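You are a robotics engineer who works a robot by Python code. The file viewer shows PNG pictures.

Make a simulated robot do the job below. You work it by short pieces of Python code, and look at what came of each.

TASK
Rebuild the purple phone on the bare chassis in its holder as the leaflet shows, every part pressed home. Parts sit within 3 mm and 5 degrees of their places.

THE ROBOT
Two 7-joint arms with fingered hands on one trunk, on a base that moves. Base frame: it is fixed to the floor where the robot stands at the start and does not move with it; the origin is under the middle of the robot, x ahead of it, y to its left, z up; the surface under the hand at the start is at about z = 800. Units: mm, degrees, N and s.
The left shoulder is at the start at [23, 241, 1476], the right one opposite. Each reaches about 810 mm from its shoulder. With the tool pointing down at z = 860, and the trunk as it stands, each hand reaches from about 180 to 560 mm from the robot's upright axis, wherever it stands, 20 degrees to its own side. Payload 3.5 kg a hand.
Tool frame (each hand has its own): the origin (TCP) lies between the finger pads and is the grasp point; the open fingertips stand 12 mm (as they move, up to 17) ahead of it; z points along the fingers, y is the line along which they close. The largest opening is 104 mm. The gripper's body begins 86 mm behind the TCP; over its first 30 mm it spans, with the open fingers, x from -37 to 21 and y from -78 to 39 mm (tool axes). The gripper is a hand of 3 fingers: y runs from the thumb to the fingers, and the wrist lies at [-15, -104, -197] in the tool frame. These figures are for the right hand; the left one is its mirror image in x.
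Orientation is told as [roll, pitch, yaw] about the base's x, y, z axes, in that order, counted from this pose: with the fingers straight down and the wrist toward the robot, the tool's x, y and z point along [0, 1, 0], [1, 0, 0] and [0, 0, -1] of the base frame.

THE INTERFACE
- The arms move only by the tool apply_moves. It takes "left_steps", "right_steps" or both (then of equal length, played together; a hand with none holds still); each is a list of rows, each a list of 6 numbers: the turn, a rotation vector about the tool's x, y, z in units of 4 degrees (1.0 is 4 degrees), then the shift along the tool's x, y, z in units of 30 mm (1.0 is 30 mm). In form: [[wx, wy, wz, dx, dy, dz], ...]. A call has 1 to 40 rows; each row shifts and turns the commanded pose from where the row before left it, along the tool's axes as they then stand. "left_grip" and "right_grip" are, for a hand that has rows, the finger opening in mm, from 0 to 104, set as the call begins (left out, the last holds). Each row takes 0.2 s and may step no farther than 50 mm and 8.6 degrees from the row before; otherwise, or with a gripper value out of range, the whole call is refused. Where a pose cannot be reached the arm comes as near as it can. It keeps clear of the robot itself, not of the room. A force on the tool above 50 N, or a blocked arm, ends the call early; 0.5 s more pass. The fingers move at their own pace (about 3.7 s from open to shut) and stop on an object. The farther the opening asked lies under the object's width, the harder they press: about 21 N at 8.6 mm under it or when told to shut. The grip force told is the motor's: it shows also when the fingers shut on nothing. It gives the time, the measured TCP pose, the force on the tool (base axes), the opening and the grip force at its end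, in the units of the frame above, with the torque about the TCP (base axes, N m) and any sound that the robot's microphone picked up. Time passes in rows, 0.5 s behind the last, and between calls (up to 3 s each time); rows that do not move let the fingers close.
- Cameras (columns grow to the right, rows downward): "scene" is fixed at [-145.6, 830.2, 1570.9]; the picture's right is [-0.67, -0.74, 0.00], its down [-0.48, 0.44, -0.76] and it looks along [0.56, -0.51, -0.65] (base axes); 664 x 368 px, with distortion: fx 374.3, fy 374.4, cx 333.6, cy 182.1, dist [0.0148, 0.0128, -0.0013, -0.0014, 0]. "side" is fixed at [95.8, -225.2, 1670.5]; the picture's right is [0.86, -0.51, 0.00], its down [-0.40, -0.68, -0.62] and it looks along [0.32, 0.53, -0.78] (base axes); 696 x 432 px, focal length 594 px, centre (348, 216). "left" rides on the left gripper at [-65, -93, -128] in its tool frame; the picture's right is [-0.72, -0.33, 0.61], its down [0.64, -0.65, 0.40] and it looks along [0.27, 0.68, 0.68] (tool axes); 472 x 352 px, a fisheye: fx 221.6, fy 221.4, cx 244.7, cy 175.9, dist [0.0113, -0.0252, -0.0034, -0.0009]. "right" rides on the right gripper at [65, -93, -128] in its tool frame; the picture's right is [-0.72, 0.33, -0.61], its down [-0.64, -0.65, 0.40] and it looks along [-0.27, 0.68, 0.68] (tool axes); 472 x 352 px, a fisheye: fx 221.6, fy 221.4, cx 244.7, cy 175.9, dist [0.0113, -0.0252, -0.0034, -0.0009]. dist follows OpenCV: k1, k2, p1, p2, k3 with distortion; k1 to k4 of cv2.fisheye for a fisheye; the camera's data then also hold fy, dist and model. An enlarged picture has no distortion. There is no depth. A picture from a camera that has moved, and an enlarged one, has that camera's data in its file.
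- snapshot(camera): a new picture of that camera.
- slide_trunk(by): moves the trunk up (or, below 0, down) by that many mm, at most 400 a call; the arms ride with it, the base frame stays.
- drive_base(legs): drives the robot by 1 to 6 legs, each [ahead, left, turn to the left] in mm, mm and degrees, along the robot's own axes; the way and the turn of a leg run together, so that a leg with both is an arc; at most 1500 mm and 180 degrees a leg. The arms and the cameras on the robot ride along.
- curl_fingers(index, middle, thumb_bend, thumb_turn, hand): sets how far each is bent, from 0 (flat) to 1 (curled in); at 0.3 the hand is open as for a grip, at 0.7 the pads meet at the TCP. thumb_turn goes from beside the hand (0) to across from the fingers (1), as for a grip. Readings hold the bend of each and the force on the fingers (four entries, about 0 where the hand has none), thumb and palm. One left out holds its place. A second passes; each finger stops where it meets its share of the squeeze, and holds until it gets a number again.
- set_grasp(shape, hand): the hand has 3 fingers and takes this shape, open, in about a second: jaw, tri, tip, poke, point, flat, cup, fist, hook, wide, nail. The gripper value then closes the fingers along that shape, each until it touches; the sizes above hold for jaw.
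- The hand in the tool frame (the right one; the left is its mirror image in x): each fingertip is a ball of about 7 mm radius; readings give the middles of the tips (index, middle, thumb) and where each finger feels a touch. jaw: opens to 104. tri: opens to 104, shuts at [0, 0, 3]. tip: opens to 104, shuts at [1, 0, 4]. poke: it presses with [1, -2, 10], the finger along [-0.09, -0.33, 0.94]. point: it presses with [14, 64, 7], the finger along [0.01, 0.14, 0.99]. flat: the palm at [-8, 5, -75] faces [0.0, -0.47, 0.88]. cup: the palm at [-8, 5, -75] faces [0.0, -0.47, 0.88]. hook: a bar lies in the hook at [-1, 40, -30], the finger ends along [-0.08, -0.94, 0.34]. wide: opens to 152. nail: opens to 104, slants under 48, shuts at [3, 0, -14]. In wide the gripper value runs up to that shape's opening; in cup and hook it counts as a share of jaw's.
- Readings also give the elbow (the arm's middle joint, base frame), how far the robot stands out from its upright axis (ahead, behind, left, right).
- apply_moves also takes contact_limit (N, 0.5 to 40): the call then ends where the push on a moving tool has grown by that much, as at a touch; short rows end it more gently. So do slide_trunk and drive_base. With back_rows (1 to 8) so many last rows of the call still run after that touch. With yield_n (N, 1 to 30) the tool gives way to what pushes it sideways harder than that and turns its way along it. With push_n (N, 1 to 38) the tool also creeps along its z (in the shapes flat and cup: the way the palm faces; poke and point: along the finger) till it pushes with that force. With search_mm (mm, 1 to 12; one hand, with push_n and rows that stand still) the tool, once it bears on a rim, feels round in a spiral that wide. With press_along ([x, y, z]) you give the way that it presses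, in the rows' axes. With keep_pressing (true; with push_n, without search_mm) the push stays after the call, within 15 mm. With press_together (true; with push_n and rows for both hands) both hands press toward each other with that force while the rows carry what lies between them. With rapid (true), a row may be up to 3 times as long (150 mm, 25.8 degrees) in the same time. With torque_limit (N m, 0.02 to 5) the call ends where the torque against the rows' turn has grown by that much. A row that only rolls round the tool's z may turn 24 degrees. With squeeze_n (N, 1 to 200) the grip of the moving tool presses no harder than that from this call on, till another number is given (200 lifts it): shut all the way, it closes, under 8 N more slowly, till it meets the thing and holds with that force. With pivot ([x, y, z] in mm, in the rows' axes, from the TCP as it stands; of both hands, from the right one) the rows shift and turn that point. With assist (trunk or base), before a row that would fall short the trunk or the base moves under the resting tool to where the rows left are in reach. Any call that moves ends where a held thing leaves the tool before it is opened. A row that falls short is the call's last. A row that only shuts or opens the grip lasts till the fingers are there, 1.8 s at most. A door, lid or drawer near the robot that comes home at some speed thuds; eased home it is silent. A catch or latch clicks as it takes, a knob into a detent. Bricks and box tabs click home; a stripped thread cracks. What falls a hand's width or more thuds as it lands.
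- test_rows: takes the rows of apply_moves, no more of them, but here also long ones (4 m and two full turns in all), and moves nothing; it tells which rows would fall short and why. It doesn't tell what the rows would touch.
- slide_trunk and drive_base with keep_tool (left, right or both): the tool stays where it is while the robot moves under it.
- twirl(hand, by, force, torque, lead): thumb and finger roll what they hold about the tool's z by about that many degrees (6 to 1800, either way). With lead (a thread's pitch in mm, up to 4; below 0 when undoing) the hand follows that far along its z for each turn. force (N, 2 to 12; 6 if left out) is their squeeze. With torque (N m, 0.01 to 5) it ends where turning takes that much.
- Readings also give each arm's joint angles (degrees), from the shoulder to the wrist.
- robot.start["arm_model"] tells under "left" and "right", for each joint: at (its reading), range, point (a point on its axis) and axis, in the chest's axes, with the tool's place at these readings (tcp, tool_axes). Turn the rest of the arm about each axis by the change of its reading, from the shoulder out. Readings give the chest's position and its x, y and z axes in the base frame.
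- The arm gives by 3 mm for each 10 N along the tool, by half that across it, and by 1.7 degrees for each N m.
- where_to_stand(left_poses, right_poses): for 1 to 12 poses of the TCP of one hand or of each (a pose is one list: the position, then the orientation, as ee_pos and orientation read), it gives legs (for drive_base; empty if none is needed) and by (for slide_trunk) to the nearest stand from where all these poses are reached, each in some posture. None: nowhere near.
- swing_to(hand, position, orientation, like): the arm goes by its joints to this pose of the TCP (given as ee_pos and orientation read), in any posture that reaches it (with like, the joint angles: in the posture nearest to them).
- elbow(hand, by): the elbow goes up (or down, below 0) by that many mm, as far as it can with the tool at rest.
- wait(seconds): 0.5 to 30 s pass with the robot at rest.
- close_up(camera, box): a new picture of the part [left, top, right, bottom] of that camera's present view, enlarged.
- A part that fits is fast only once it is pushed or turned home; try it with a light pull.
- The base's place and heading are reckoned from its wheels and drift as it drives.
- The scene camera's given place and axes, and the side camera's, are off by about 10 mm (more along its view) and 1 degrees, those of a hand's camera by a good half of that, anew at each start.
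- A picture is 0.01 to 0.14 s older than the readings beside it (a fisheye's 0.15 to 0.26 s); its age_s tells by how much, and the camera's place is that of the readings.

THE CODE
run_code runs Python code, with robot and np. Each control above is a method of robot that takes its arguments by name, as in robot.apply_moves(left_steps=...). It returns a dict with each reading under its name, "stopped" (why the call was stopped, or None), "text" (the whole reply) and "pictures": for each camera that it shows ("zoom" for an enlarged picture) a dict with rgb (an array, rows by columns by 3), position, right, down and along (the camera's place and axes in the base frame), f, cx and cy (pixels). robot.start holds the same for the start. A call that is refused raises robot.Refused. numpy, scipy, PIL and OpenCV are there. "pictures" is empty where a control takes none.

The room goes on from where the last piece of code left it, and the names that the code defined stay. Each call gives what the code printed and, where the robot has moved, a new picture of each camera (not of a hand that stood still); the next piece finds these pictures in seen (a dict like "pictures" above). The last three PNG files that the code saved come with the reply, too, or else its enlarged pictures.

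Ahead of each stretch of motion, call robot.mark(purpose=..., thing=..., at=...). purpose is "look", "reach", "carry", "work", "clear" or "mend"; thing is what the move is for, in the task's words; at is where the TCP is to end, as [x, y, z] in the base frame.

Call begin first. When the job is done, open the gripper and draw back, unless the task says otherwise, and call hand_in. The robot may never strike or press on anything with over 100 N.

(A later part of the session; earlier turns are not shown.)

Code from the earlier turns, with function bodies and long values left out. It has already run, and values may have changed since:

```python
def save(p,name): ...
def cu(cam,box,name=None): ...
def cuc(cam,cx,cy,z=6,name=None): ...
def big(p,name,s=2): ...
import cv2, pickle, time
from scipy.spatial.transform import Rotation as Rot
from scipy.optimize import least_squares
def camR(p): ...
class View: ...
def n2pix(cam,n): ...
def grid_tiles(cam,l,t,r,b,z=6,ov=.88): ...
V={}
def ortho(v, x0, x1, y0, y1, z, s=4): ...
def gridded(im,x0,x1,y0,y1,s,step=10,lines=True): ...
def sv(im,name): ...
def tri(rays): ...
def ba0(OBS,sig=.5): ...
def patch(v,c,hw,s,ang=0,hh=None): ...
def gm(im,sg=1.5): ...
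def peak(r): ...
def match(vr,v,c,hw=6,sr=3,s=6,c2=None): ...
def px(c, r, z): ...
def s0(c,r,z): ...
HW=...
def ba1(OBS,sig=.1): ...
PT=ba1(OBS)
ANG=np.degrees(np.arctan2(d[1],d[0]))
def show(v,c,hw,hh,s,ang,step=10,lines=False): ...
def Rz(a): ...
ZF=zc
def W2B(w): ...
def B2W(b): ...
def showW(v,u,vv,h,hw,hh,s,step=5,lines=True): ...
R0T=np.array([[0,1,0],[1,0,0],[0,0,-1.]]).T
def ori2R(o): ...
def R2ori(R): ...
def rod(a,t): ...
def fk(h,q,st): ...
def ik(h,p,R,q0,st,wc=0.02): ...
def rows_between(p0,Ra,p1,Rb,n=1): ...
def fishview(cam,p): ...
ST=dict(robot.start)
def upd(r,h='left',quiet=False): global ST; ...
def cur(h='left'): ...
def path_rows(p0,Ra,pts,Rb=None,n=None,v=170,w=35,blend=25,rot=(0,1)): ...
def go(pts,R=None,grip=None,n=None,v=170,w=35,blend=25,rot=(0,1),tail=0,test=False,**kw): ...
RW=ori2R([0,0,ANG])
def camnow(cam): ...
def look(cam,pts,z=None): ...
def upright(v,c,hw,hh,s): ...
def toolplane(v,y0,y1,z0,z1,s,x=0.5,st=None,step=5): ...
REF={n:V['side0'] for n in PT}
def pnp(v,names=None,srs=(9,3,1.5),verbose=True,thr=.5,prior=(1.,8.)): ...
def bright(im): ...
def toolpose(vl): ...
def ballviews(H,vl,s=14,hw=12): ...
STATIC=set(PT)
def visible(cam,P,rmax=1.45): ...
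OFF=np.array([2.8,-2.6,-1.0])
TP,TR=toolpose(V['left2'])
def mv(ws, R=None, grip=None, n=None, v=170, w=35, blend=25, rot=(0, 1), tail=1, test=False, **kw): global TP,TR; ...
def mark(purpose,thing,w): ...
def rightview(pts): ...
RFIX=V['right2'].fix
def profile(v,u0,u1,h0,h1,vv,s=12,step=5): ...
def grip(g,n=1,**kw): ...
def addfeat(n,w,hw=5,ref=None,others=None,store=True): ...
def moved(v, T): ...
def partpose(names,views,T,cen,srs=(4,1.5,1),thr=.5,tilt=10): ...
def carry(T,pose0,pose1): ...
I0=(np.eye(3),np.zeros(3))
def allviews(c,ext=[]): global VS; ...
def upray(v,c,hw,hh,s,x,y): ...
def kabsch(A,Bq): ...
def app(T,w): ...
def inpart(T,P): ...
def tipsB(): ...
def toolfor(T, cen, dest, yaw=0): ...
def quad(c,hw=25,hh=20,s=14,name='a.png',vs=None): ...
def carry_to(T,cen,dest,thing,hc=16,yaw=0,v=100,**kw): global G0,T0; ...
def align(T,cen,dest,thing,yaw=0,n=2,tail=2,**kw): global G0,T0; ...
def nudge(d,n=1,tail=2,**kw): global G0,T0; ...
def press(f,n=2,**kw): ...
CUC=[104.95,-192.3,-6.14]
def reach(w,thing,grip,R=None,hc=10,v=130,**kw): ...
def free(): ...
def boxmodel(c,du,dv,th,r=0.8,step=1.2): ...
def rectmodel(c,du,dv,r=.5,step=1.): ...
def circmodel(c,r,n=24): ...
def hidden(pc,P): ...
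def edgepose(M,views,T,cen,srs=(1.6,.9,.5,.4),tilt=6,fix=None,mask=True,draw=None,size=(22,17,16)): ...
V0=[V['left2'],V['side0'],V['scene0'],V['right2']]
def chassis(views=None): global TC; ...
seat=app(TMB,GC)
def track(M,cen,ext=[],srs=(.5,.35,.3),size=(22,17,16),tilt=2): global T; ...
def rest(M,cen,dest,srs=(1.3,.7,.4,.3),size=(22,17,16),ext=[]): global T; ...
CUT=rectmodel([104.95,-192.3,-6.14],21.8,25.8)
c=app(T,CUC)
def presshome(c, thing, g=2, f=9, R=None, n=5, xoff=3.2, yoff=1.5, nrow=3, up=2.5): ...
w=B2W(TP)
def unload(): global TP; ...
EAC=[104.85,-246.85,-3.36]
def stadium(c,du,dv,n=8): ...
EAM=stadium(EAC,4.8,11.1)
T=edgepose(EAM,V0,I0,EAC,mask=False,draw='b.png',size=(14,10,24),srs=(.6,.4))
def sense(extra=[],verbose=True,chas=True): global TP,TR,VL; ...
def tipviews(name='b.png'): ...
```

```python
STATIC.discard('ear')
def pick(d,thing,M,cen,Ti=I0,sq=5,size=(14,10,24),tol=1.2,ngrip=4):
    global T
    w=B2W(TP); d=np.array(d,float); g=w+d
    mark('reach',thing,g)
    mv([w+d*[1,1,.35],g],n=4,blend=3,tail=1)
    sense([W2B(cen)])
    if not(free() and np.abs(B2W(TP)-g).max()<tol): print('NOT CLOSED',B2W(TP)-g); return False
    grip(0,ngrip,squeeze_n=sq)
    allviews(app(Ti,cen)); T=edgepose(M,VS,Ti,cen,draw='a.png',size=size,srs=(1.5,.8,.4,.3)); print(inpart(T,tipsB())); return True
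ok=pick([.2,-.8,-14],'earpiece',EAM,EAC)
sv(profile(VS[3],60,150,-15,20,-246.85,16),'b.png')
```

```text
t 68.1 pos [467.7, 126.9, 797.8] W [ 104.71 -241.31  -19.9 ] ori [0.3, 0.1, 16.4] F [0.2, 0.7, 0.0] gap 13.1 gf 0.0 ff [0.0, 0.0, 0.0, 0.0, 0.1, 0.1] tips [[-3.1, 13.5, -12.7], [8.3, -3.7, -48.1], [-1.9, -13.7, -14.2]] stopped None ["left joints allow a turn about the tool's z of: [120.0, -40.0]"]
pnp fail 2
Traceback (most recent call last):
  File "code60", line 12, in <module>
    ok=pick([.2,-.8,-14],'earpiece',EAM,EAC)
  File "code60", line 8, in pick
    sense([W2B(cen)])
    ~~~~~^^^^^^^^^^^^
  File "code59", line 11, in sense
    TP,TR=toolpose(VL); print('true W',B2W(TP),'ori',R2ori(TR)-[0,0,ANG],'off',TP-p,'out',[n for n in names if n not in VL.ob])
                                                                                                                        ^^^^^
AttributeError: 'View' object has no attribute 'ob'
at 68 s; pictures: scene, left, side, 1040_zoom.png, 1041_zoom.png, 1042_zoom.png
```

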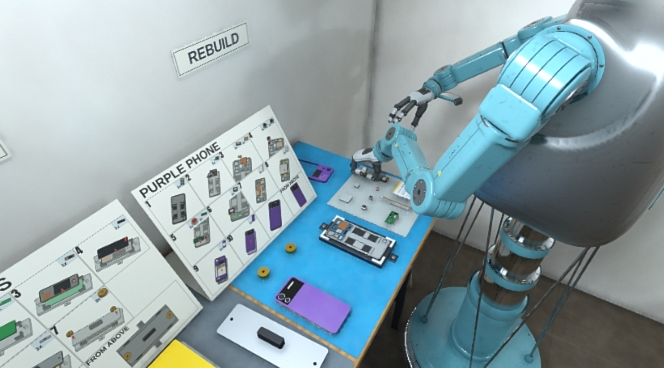

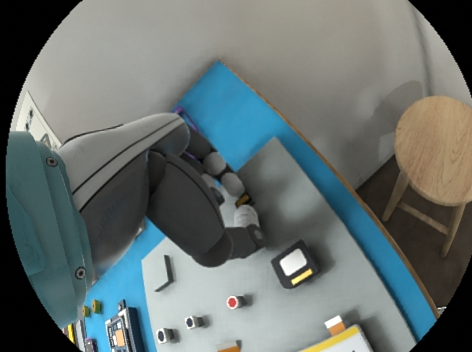

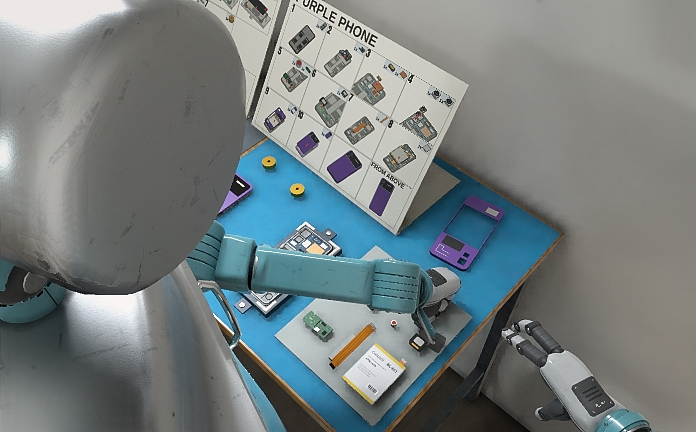

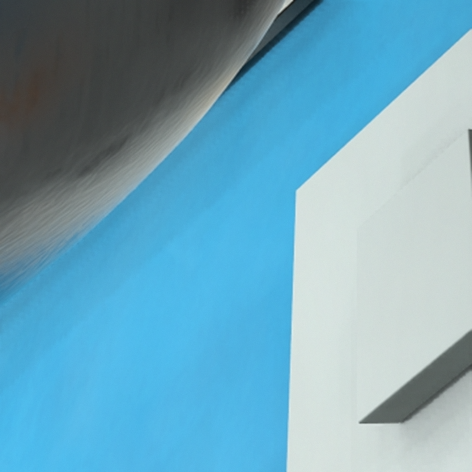

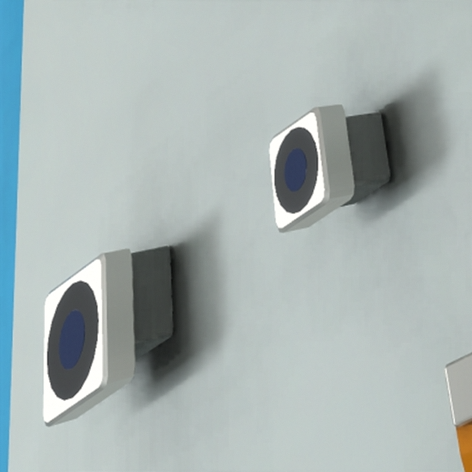

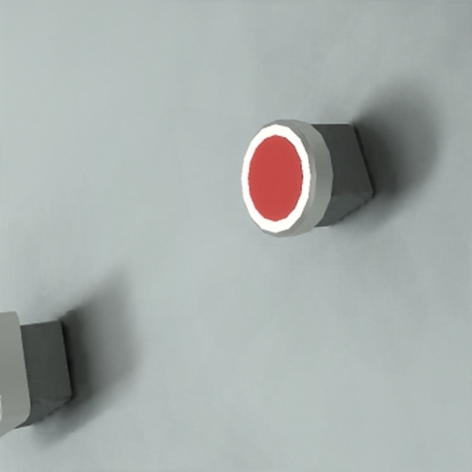

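```python
def edgeobs(v,P,Tn,sr,step=.08):
    pc,_=v.pose(); d=P-pc; d/=np.linalg.norm(d,axis=1)[:,None]; m=np.cross(d,Tn); m/=np.linalg.norm(m,axis=1)[:,None]
    ss=np.arange(-sr,sr+1e-6,step); im=v.sample(P[:,None]+ss[None,:,None]*m[:,None]).astype(np.float32)
    good=im.sum(-1).min(1)>0; b=(im[...,2]-im[...,0])/(im[...,2]+im[...,0]+1)
    good&=(np.minimum(b[:,0],b[:,-1])<.12)&(np.maximum(b[:,0],b[:,-1])>.3)&(np.minimum(im[:,0].sum(-1),im[:,-1].sum(-1))>200)
    g=np.abs(np.gradient(cv2.GaussianBlur(im[...,0],(9,1),1.6),axis=1)); j=g.argmax(1); good&=(j>2)&(j<len(ss)-3)
    return good,P+ss[j][:,None]*m
MATE={'top':(0,144.5,1),'bot':(0,-102.5,-1),'lef':(1,-80.5,1),'rig':(1,-294.5,-1)}; HM=-13.74
def matpts(k,step=6):
    ax,c,sg=MATE[k]; t=np.arange(-288,-85,step) if ax==0 else np.arange(-96,140,step)
    w=np.c_[np.full(len(t),c),t] if ax==0 else np.c_[t,np.full(len(t),c)]
    return W2B(np.c_[w,np.full(len(t),HM)]),Rz(ANG)[:,1-ax]
for k in MATE:
    P,Tn=matpts(k); o={}
    for vk in ['side0','scene0','left0','right0','left1']:
        g,Q=edgeobs(V[vk],P,Tn,2.5)
        if g.sum()>5: o[vk]=round(float(np.median([B2W(V[vk].onz(V[vk].norm(q),ZF+HM))[MATE[k][0]] for q in Q[g]])),2)
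    print(k,o)
```

```text
top {'side0': 144.29, 'scene0': 144.34, 'left0': 144.38, 'right0': 144.23, 'left1': 144.31}
bot {'side0': -103.6, 'scene0': -103.67, 'left0': -103.64, 'right0': -103.59, 'left1': -103.61}
lef {'side0': -80.04, 'scene0': -80.05, 'left0': -80.07, 'right0': -79.99, 'left1': -79.98}
rig {'side0': -295.13, 'scene0': -294.35, 'left0': -294.09, 'right0': -294.11, 'left1': -294.39}
at 68 s; pictures: none, as the robot has not moved
```

```python
MATE={'top':(0,144.3,1),'bot':(0,-103.62,-1),'lef':(1,-80.03,1),'rig':(1,-294.15,-1)}
def pnp2(v,names,prior=(.1,1.2),srs=(4,1.5,1),verbose=True,thr=.5):
    pi,Ri=v.pose()
    for sr in srs:
        ob={}
        for n in names:
            q,m=match(REF[n],v,PT[n],HW.get(n,6),sr,6 if sr<3 else 4)
            if q is not None and m>thr: ob[n]=v.norm(q)
        EP,EN,ET=[],[],[]; p0,R0=v.pose()
        for k in MATE:
            if k=='rig' and B2W(p0)[1]<-300: continue
            P,Tn=matpts(k); P=P[((P-p0)@R0[:,2])>20]
            if len(P)<2: continue
            g,Q=edgeobs(v,P,Tn,sr+.8); EP+=list(P[g]); EN+=list(v.norm(Q[g])); ET+=[Tn]*int(g.sum())
        X=np.array([PT[n] for n in ob]).reshape(-1,3); D=np.c_[np.array(list(ob.values())).reshape(-1,2),np.ones(len(ob))]; D/=np.linalg.norm(D,axis=1)[:,None]
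        EP=np.array(EP).reshape(-1,3); ET=np.array(ET).reshape(-1,3); ED=np.c_[np.array(EN).reshape(-1,2),np.ones(len(EP))]
        def res(x):
            R=R0@Rot.from_rotvec(np.radians(x[:3])).as_matrix(); q=(X-p0-x[3:])@R
            m=np.cross(ED@R.T,ET); m/=np.linalg.norm(m,axis=1)[:,None]+1e-12
            return np.r_[np.cross(D,q).ravel()/.12,((EP-p0-x[3:])*m).sum(1)/.25,np.degrees(Rot.from_matrix(Ri.T@R).as_rotvec())/prior[0],(p0+x[3:]-pi)/prior[1]]
        s=least_squares(res,np.zeros(6),loss='soft_l1'); s=least_squares(res,s.x,loss='cauchy')
        v.fix=(p0+s.x[3:],R0@Rot.from_rotvec(np.radians(s.x[:3])).as_matrix())
    e=np.linalg.norm(s.fun[:3*len(X)].reshape(-1,3),axis=1)*.12; ee=np.abs(s.fun[3*len(X):-6])*.25
    v.ob={n:o for (n,o),x in zip(ob.items(),e) if x<.3}
    if verbose: print(v.cam,'pts',len(v.ob),'/',len(ob),'edges',int((ee<.2).sum()),'/',len(ee),'dp',v.fix[0]-pi,'drot',np.degrees(Rot.from_matrix(v.fix[1]@Ri.T).as_rotvec()))
def sense(extra=[],verbose=True):
    global TP,TR,VL
    p,R=cur(); pc=camnow('left').pose()[0]
    def ok(P): return visible('left',P) and np.linalg.norm(P-p)<330 and (pc[2]-P[2])/np.linalg.norm(pc-P)>.4
    names=[n for n in STATIC if ok(PT[n])]
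    tp=[p+OFF+R@t for t in ST['left_fingertips'][::2]]
    VL=look('left',list(extra)+tp+[PT[n] for n in names])
    VL.tiles+=[cu('left',b) for b in ([230,110,340,220],[230,210,340,320],[320,130,420,230],[320,210,410,300],[130,230,240,340])]
    p0,R0=VL.pose(); VL.fix=(p0+[-.8,-1.,1.8],Rot.from_rotvec(np.radians([0,.1,.06])).as_matrix()@R0)
    pnp2(VL,names,verbose=verbose)
    TP,TR=toolpose(VL); print('true W',B2W(TP),'ori',R2ori(TR)-[0,0,ANG],'off',TP-p)
    return VL
def rightview(pts):
    names=[n for n in STATIC if np.linalg.norm(PT[n]-np.mean(pts,0))<190 and not n.startswith('h')]
    v=look('right',list(pts)+[PT[n] for n in names]); v.tiles+=[cu('right',b) for b in ([110,130,210,230],[60,90,140,170])]
    v.fix=RFIX; pnp2(v,names,srs=(2,1),prior=(.07,.4),verbose=False); return v
RFIX=(V['right2'].fix[0]+[-.65,-.35,-.2],Rot.from_rotvec(np.radians([.05,.1,.02])).as_matrix()@V['right2'].fix[1])
allviews(EAC); print(B2W(tipsB()))
sv(profile(VS[3],60,150,-15,20,-246.85,16),'b.png')
```

```text
left pts 4 / 5 edges 35 / 35 dp [-0.23  1.26  2.87] drot [-0.05 -0.02  0.03]
true W [ 105.48 -243.11  -17.12] ori [0.3  0.06 0.05] off [ 1.26 -1.51  2.78]
[[ 119.   -246.26   -4.45]
 [ 101.83 -235.06   31.02]
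 [  91.8  -245.09   -2.92]]
at 68 s; pictures: b.png
```

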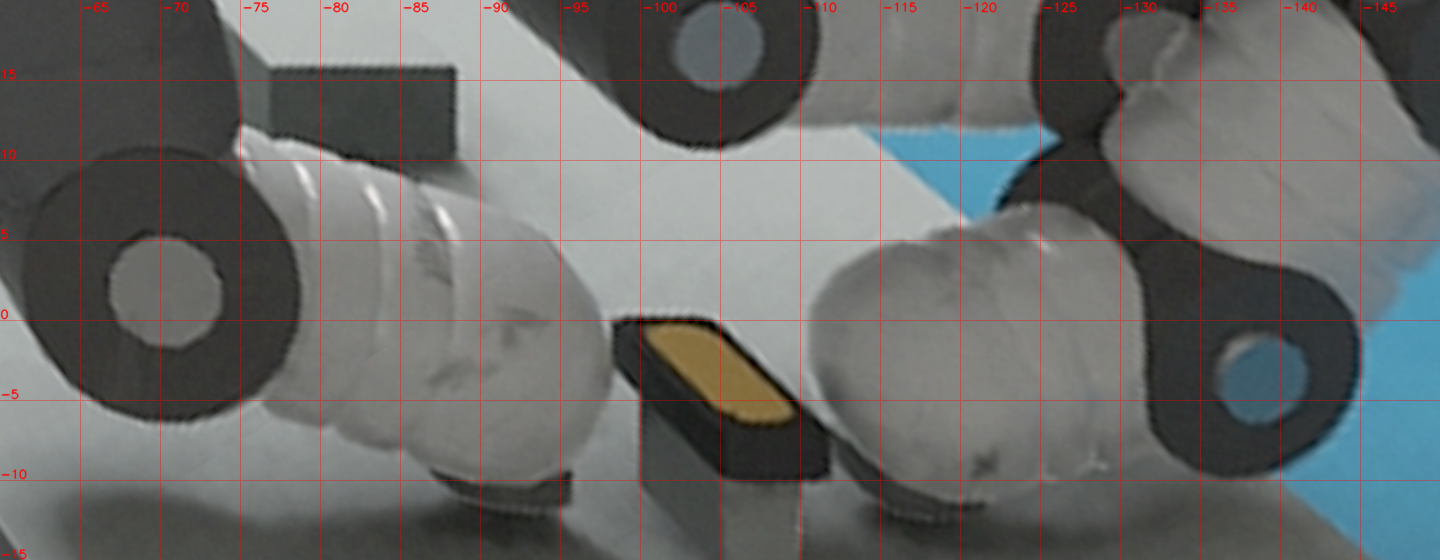

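```python
r=grip(0,4,squeeze_n=4)
allviews(EAC); T=edgepose(EAM,VS,I0,EAC,draw='a.png',size=(14,10,24),srs=(1.5,.8,.4,.3)); print(inpart(T,tipsB()))
sv(profile(VS[3],60,150,-15,20,-246.85,16),'b.png')
```

```text
t 69.5 pos [468.1, 127.1, 798.1] W [ 105.15 -241.23  -19.6 ] ori [0.3, -0.1, 16.4] F [1.9, -0.5, -0.5] gap 3.6 gf 4.0 ff [3.5, 0.1, 0.1, 0.1, 2.1, 0.0] tips [[-4.3, 7.2, -12.3], [8.1, -4.1, -54.2], [-2.1, -11.4, -16.1]] stopped None ['left_mean force: [0.62, 0.12, 0.42]', 'left_touch: [[-1.6, 2.2, -12.2], -, [-3.3, -5.4, -15.0]]', 'right_mean force: [0.0, 0.01, 0.02]', "left joints allow a turn about the tool's z of: [120.0, -40.0]"]
left pts 4 / 5 edges 34 / 34 dp [-0.2   0.74 -0.05] drot [-0.02 -0.08 -0.02]
true W [ 106.08 -243.65  -19.54] ori [ 0.28 -0.01  0.03] off [ 1.58 -2.05  0.06]
part centre W [ 104.33 -247.08   -2.38] rot(u,v,z) [-1.22  3.09 -4.57] {'left': (13, 16), 'side': (7, 18), 'scene': (17, 17), 'right': (13, 15)}
[[ 114.09 -246.97   -7.75]
 [  99.61 -236.59   33.71]
 [  95.2  -246.34   -4.95]]
at 70 s; pictures: scene, left, side, a.png, b.png
```

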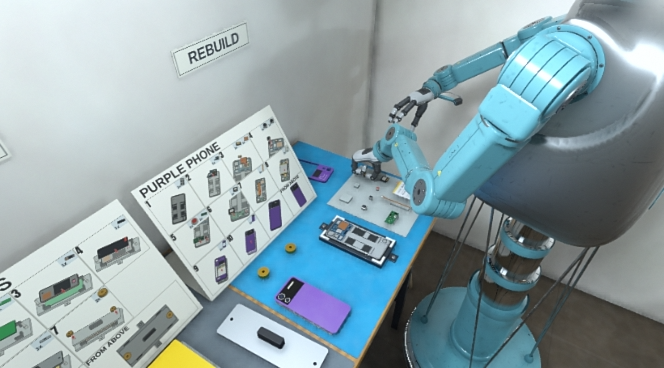

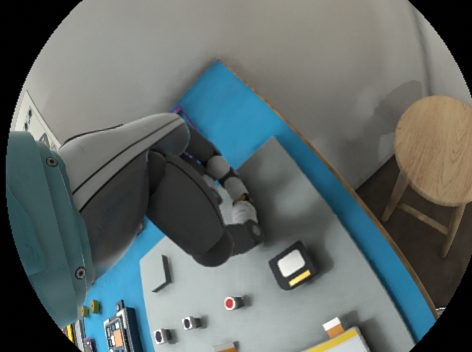

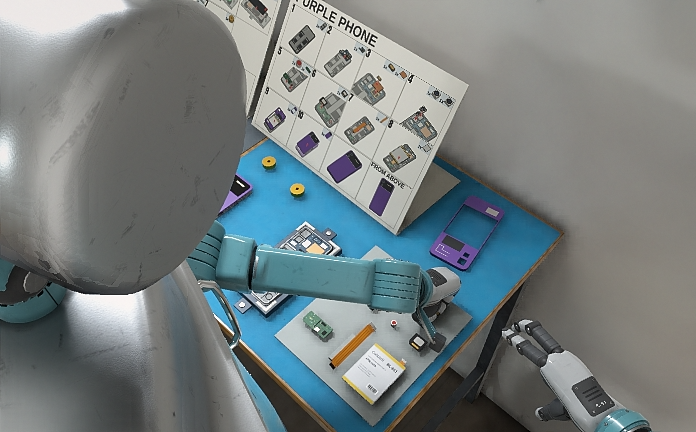

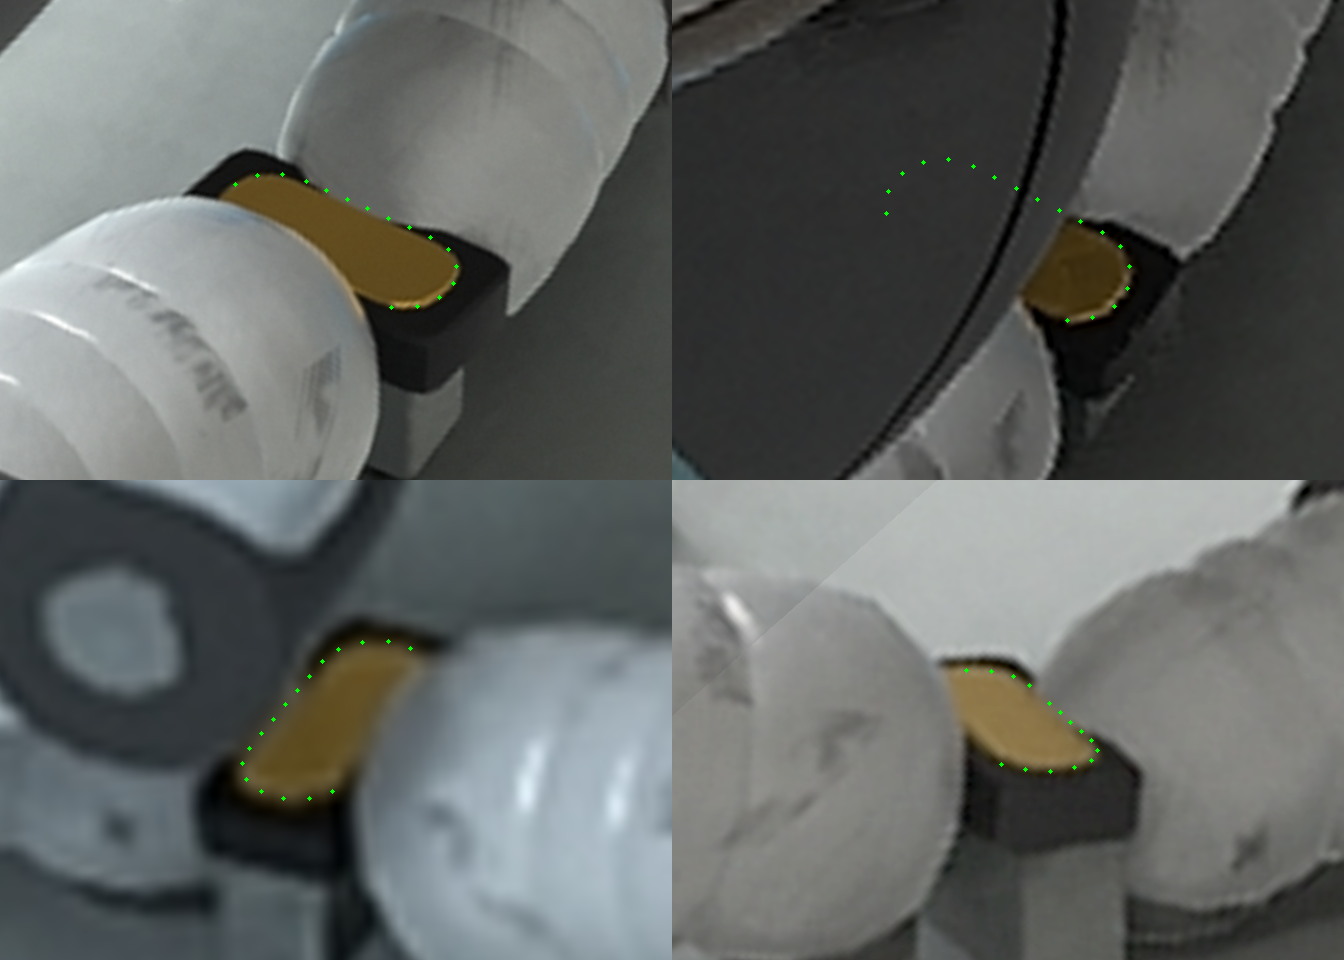

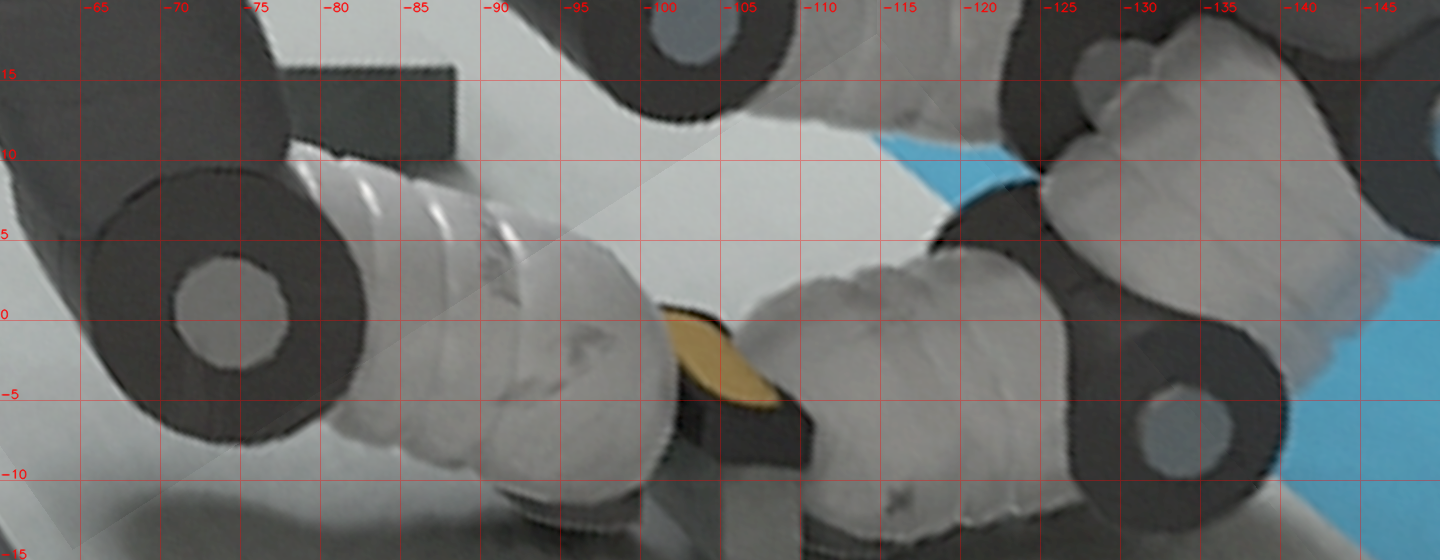

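```python
def RWp(pitch=0,yaw=0,roll=0): return Rz(ANG+yaw)@Rot.from_euler('xy',[roll,pitch],degrees=True).as_matrix()@R0T
def tcpfor(c,R,t=(-3.2,-1.9,-14.4)): return B2W(W2B(c)-R@np.array(t))
mark('mend','earpiece',B2W(TP)+[0,0,3])
r=grip(10,1)
Rs=RWp(-4,3)
g=tcpfor([104.4,-247,-1.9],Rs); print(g)
mv([g],Rs,n=2,tail=2)
allviews(EAC); T=edgepose(EAM,VS,I0,EAC,draw='a.png',size=(14,10,24),srs=(1.5,.8,.4,.3)); print(inpart(T,tipsB()))
sv(profile(VS[3],60,150,-15,20,-246.85,16),'b.png')
```

```text
t 70.8 pos [467.6, 126.9, 797.9] W [ 104.62 -241.28  -19.8 ] ori [0.4, 0.1, 16.5] F [0.0, -0.1, 0.6] gap 11.2 gf 0.1 ff [0.1, 0.1, 0.0, 0.0, 0.1, 0.0] tips [[-3.1, 12.8, -13.9], [7.8, -4.6, -48.8], [-3.3, -12.8, -15.7]] stopped None ['left_mean force: [0.35, -0.16, -0.03]', 'right_mean force: [0.07, 0.07, -0.16]', "left joints allow a turn about the tool's z of: [120.0, -40.0]"]
[ 107.13 -243.65  -16.13]
t 71.8 pos [468.2, 126.6, 803.5] W [ 105.1  -241.74  -14.2 ] ori [-0.1, -3.7, 19.1] F [-0.8, 0.1, 0.7] gap 11.4 gf 0.1 ff [0.0, 0.1, 0.0, 0.0, 0.1, 0.0] tips [[-3.1, 12.8, -13.9], [8.0, -3.1, -48.0], [-2.8, -12.8, -15.0]] stopped None ['left_mean force: [0.02, -0.19, 0.02]', 'right_mean force: [0.04, -0.03, -0.22]', "left joints allow a turn about the tool's z of: [140.0, -30.0]"]
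left pts 5 / 5 edges 34 / 34 dp [-0.71  1.9  -0.53] drot [-0.18  0.04 -0.07]
true W [ 106.82 -243.96  -15.4 ] ori [-0.24 -3.75  2.71] off [ 2.28 -1.64 -1.2 ]
part centre W [ 104.29 -246.91   -3.07] rot(u,v,z) [  2.61 -12.32  -1.09] {'left': (10, 14), 'side': (5, 18), 'scene': (17, 20), 'right': (14, 17)}
[[ 119.54 -246.14   -4.16]
 [ 108.2  -234.48   31.54]
 [  94.42 -247.31    0.8 ]]
at 72 s; pictures: scene, left, side, a.png, b.png
```

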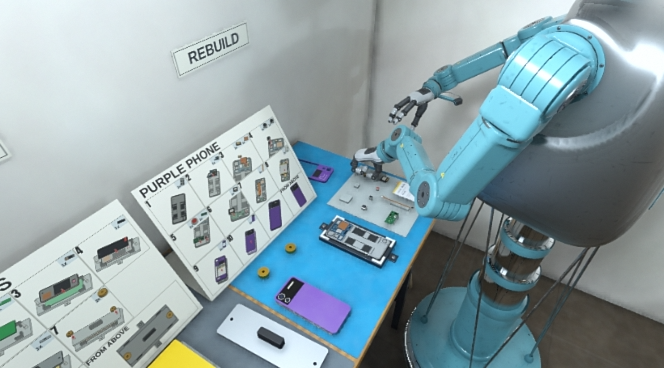

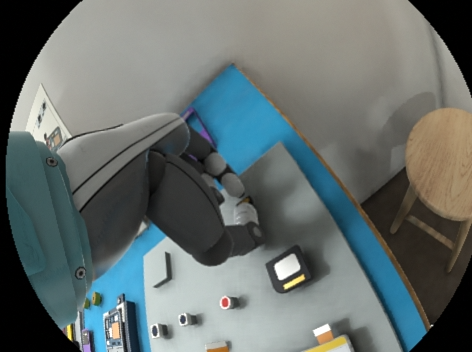

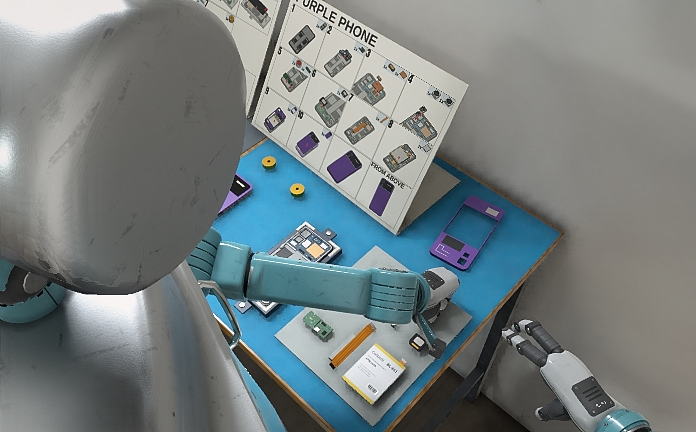

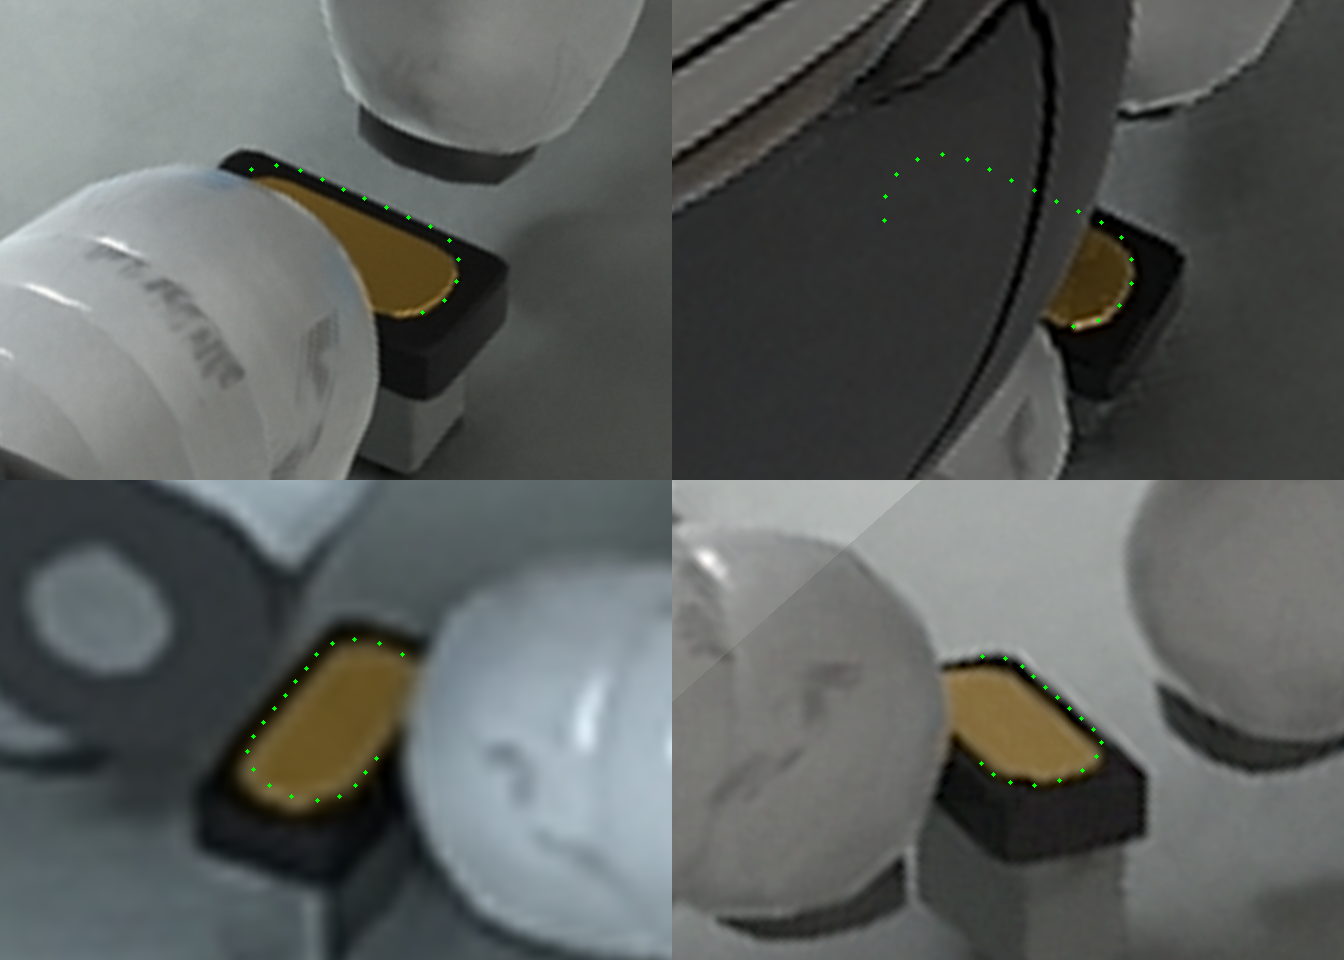

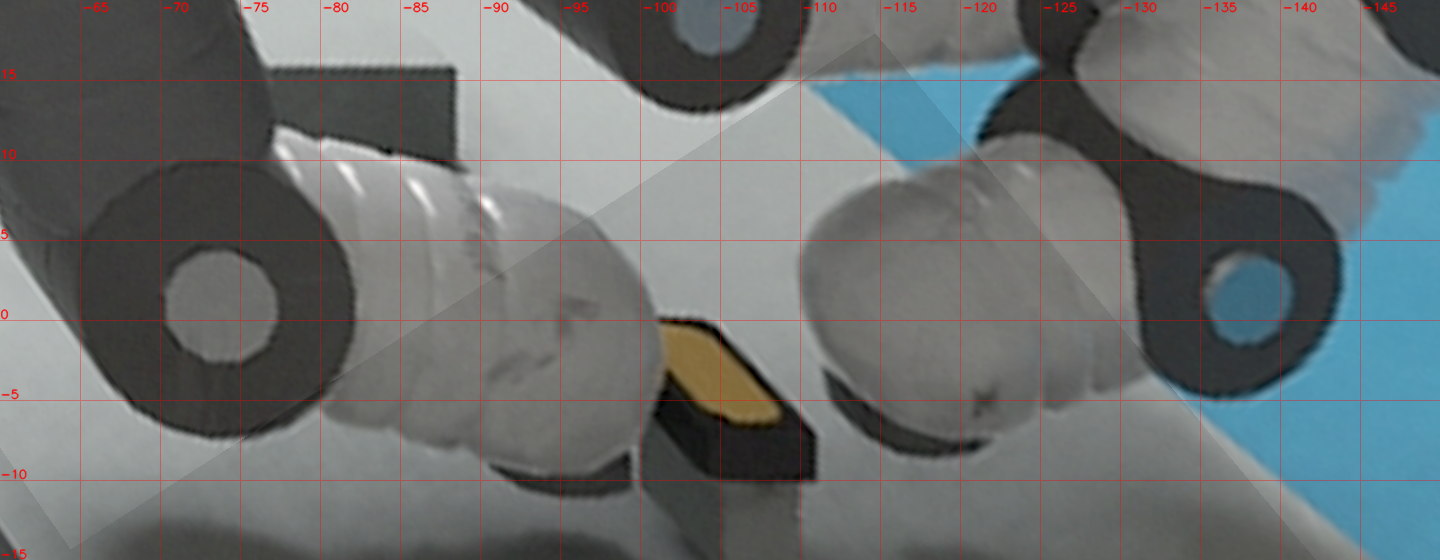

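```python
r=grip(0,4,squeeze_n=4)
allviews(EAC); T=edgepose(EAM,VS,(np.eye(3),Rz(ANG)@[-.3,0,0]),EAC,draw='a.png',size=(14,10,24),srs=(.7,.5,.3)); print(inpart(T,tipsB()))
sv(profile(VS[3],60,150,-15,20,-246.85,16),'b.png')
```

```text
t 73.2 pos [467.9, 126.1, 802.8] W [ 104.67 -242.13  -14.9 ] ori [0.1, -3.9, 19.2] F [-0.8, 1.2, 2.4] gap 1.8 gf 3.6 ff [4.7, 0.0, 0.0, 0.1, 3.6, 0.0] tips [[-4.3, 6.5, -12.5], [7.9, -2.9, -54.3], [-1.9, -10.2, -14.8]] stopped None ['left_mean force: [-0.14, 0.14, 0.69]', 'left_touch: [[-2.3, 2.6, -9.9], -, [-2.2, -5.0, -10.0]]', 'right_mean force: [-0.01, -0.22, 0.08]', "left joints allow a turn about the tool's z of: [140.0, -30.0]"]
left pts 5 / 5 edges 35 / 35 dp [-1.1   0.74 -0.67] drot [-0.05 -0.07 -0.1 ]
true W [ 106.57 -244.36  -14.62] ori [-0.11 -3.9   2.73] off [ 2.46 -1.6   0.28]
part centre W [ 104.12 -247.13   -3.37] rot(u,v,z) [-1.69 -4.34 -5.09] {'left': (6, 6), 'side': (2, 3), 'scene': (8, 8), 'right': (6, 6)}
[[ 113.31 -247.38   -2.34]
 [ 102.68 -238.12   39.92]
 [  96.46 -247.36    0.1 ]]
at 73 s; pictures: scene, left, side, a.png, b.png
```

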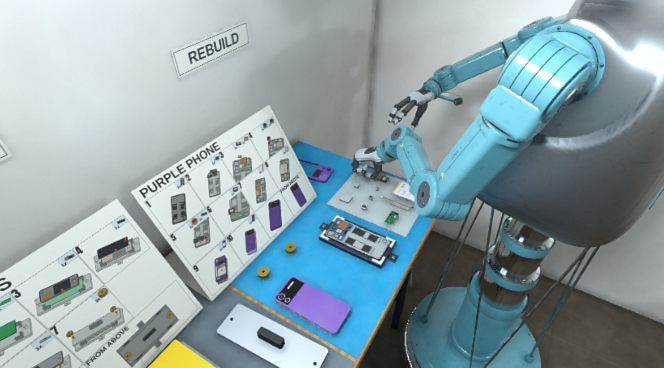

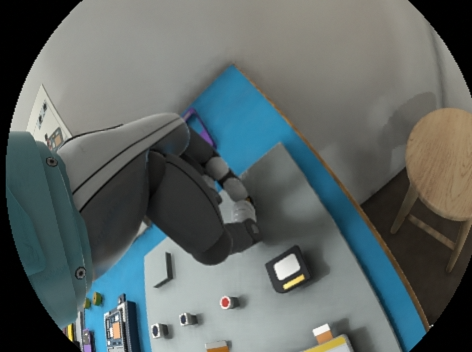

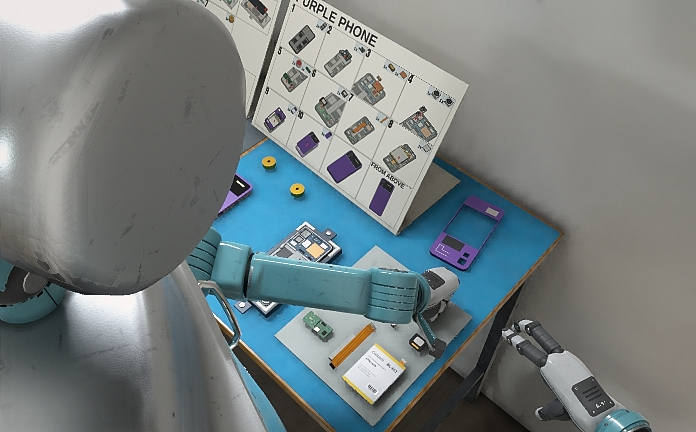

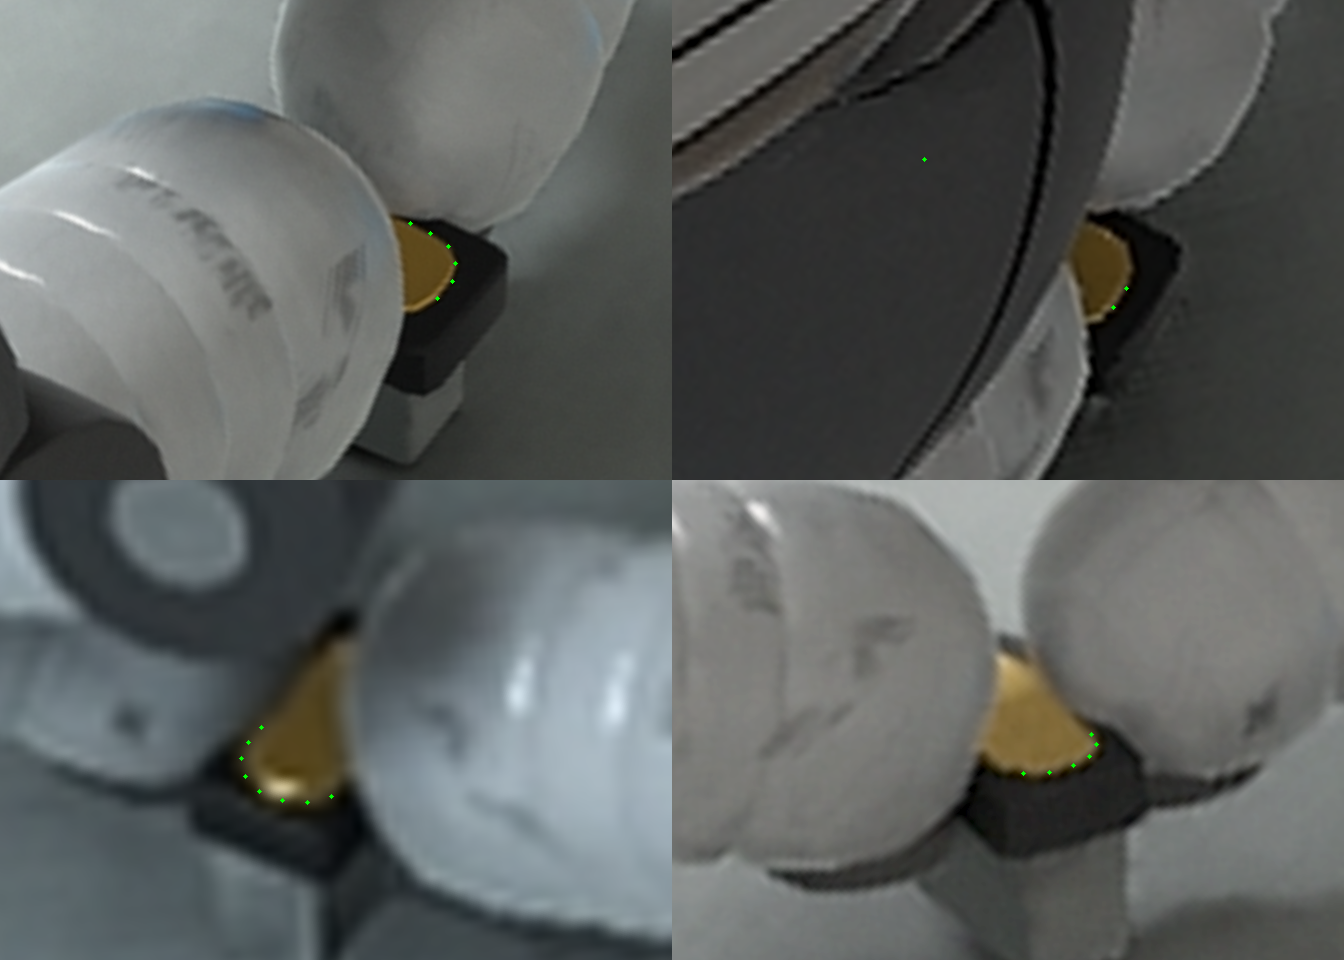

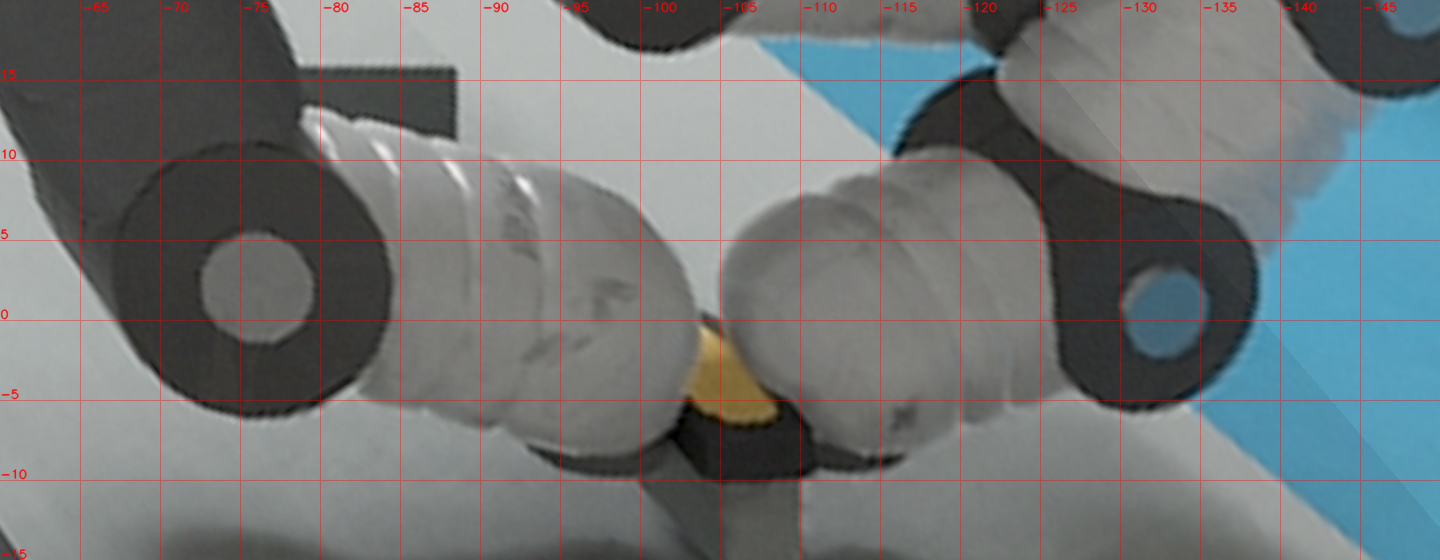

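```python
EAM=stadium(EAC,4.8,11.1,12)+boxmodel([104.85,-246.85,-3.7],6.9,13.7,2.6,r=1,step=.6)
_=edgepose(EAM,V0,I0,EAC,mask=False,draw='b.png',size=(14,10,24),srs=(.4,.3))
T=edgepose(EAM,VS,T,EAC,size=(14,10,24),srs=(.4,.3,.25))
mark('carry','earpiece',B2W(TP)+[0,0,4])
r=nudge([0,0,5],n=2,tail=3)
c=track(EAM,EAC,srs=(.8,.5,.3,.25),size=(14,10,24),tilt=6); print(inpart(T,tipsB()))
```

```text
part centre W [ 104.84 -246.85   -3.2 ] rot(u,v,z) [ 0.22 -0.27  0.08] {'left': (82, 88), 'side': (87, 88), 'scene': (88, 88), 'right': (88, 88)}
part centre W [ 104.04 -247.06   -3.15] rot(u,v,z) [ 0.37 -4.91 -3.85] {'left': (21, 22), 'side': (9, 19), 'scene': (29, 29), 'right': (26, 26)}
t 74.3 pos [467.6, 127.3, 806.2] W [ 104.73 -240.89  -11.5 ] ori [0.0, -3.8, 19.3] F [-0.9, -0.4, -0.2] gap 0.9 gf 4.0 ff [3.5, 0.1, 0.0, 0.0, 3.3, 0.1] tips [[-4.2, 5.8, -14.1], [8.1, -3.1, -54.7], [-2.6, -9.7, -14.5]] stopped None ['left_mean force: [-0.09, -0.33, 0.02]', 'left_touch: [[-2.5, 1.0, -10.9], -, [-2.1, -5.5, -7.5]]', 'right_mean force: [0.38, 0.0, -0.08]', "left joints allow a turn about the tool's z of: [140.0, -30.0]"]
left pts 5 / 5 edges 37 / 37 dp [0.31 1.03 0.06] drot [-0.08 -0.11 -0.  ]
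true W [ 106.02 -243.24  -11.78] ori [-0.09 -3.83  2.75] off [ 1.9  -1.88 -0.28]
pred [ 103.5  -245.94   -0.3 ]
part centre W [ 102.84 -246.49   -0.76] rot(u,v,z) [  1.31 -27.09  -2.81] {'left': (17, 17), 'side': (10, 13), 'scene': (26, 26), 'right': (25, 29)}
[[ 113.75 -247.15   -4.03]
 [ 120.58 -235.03   37.02]
 [  99.59 -246.91    2.48]]
at 74 s; pictures: scene, side, b.png, a.png
```

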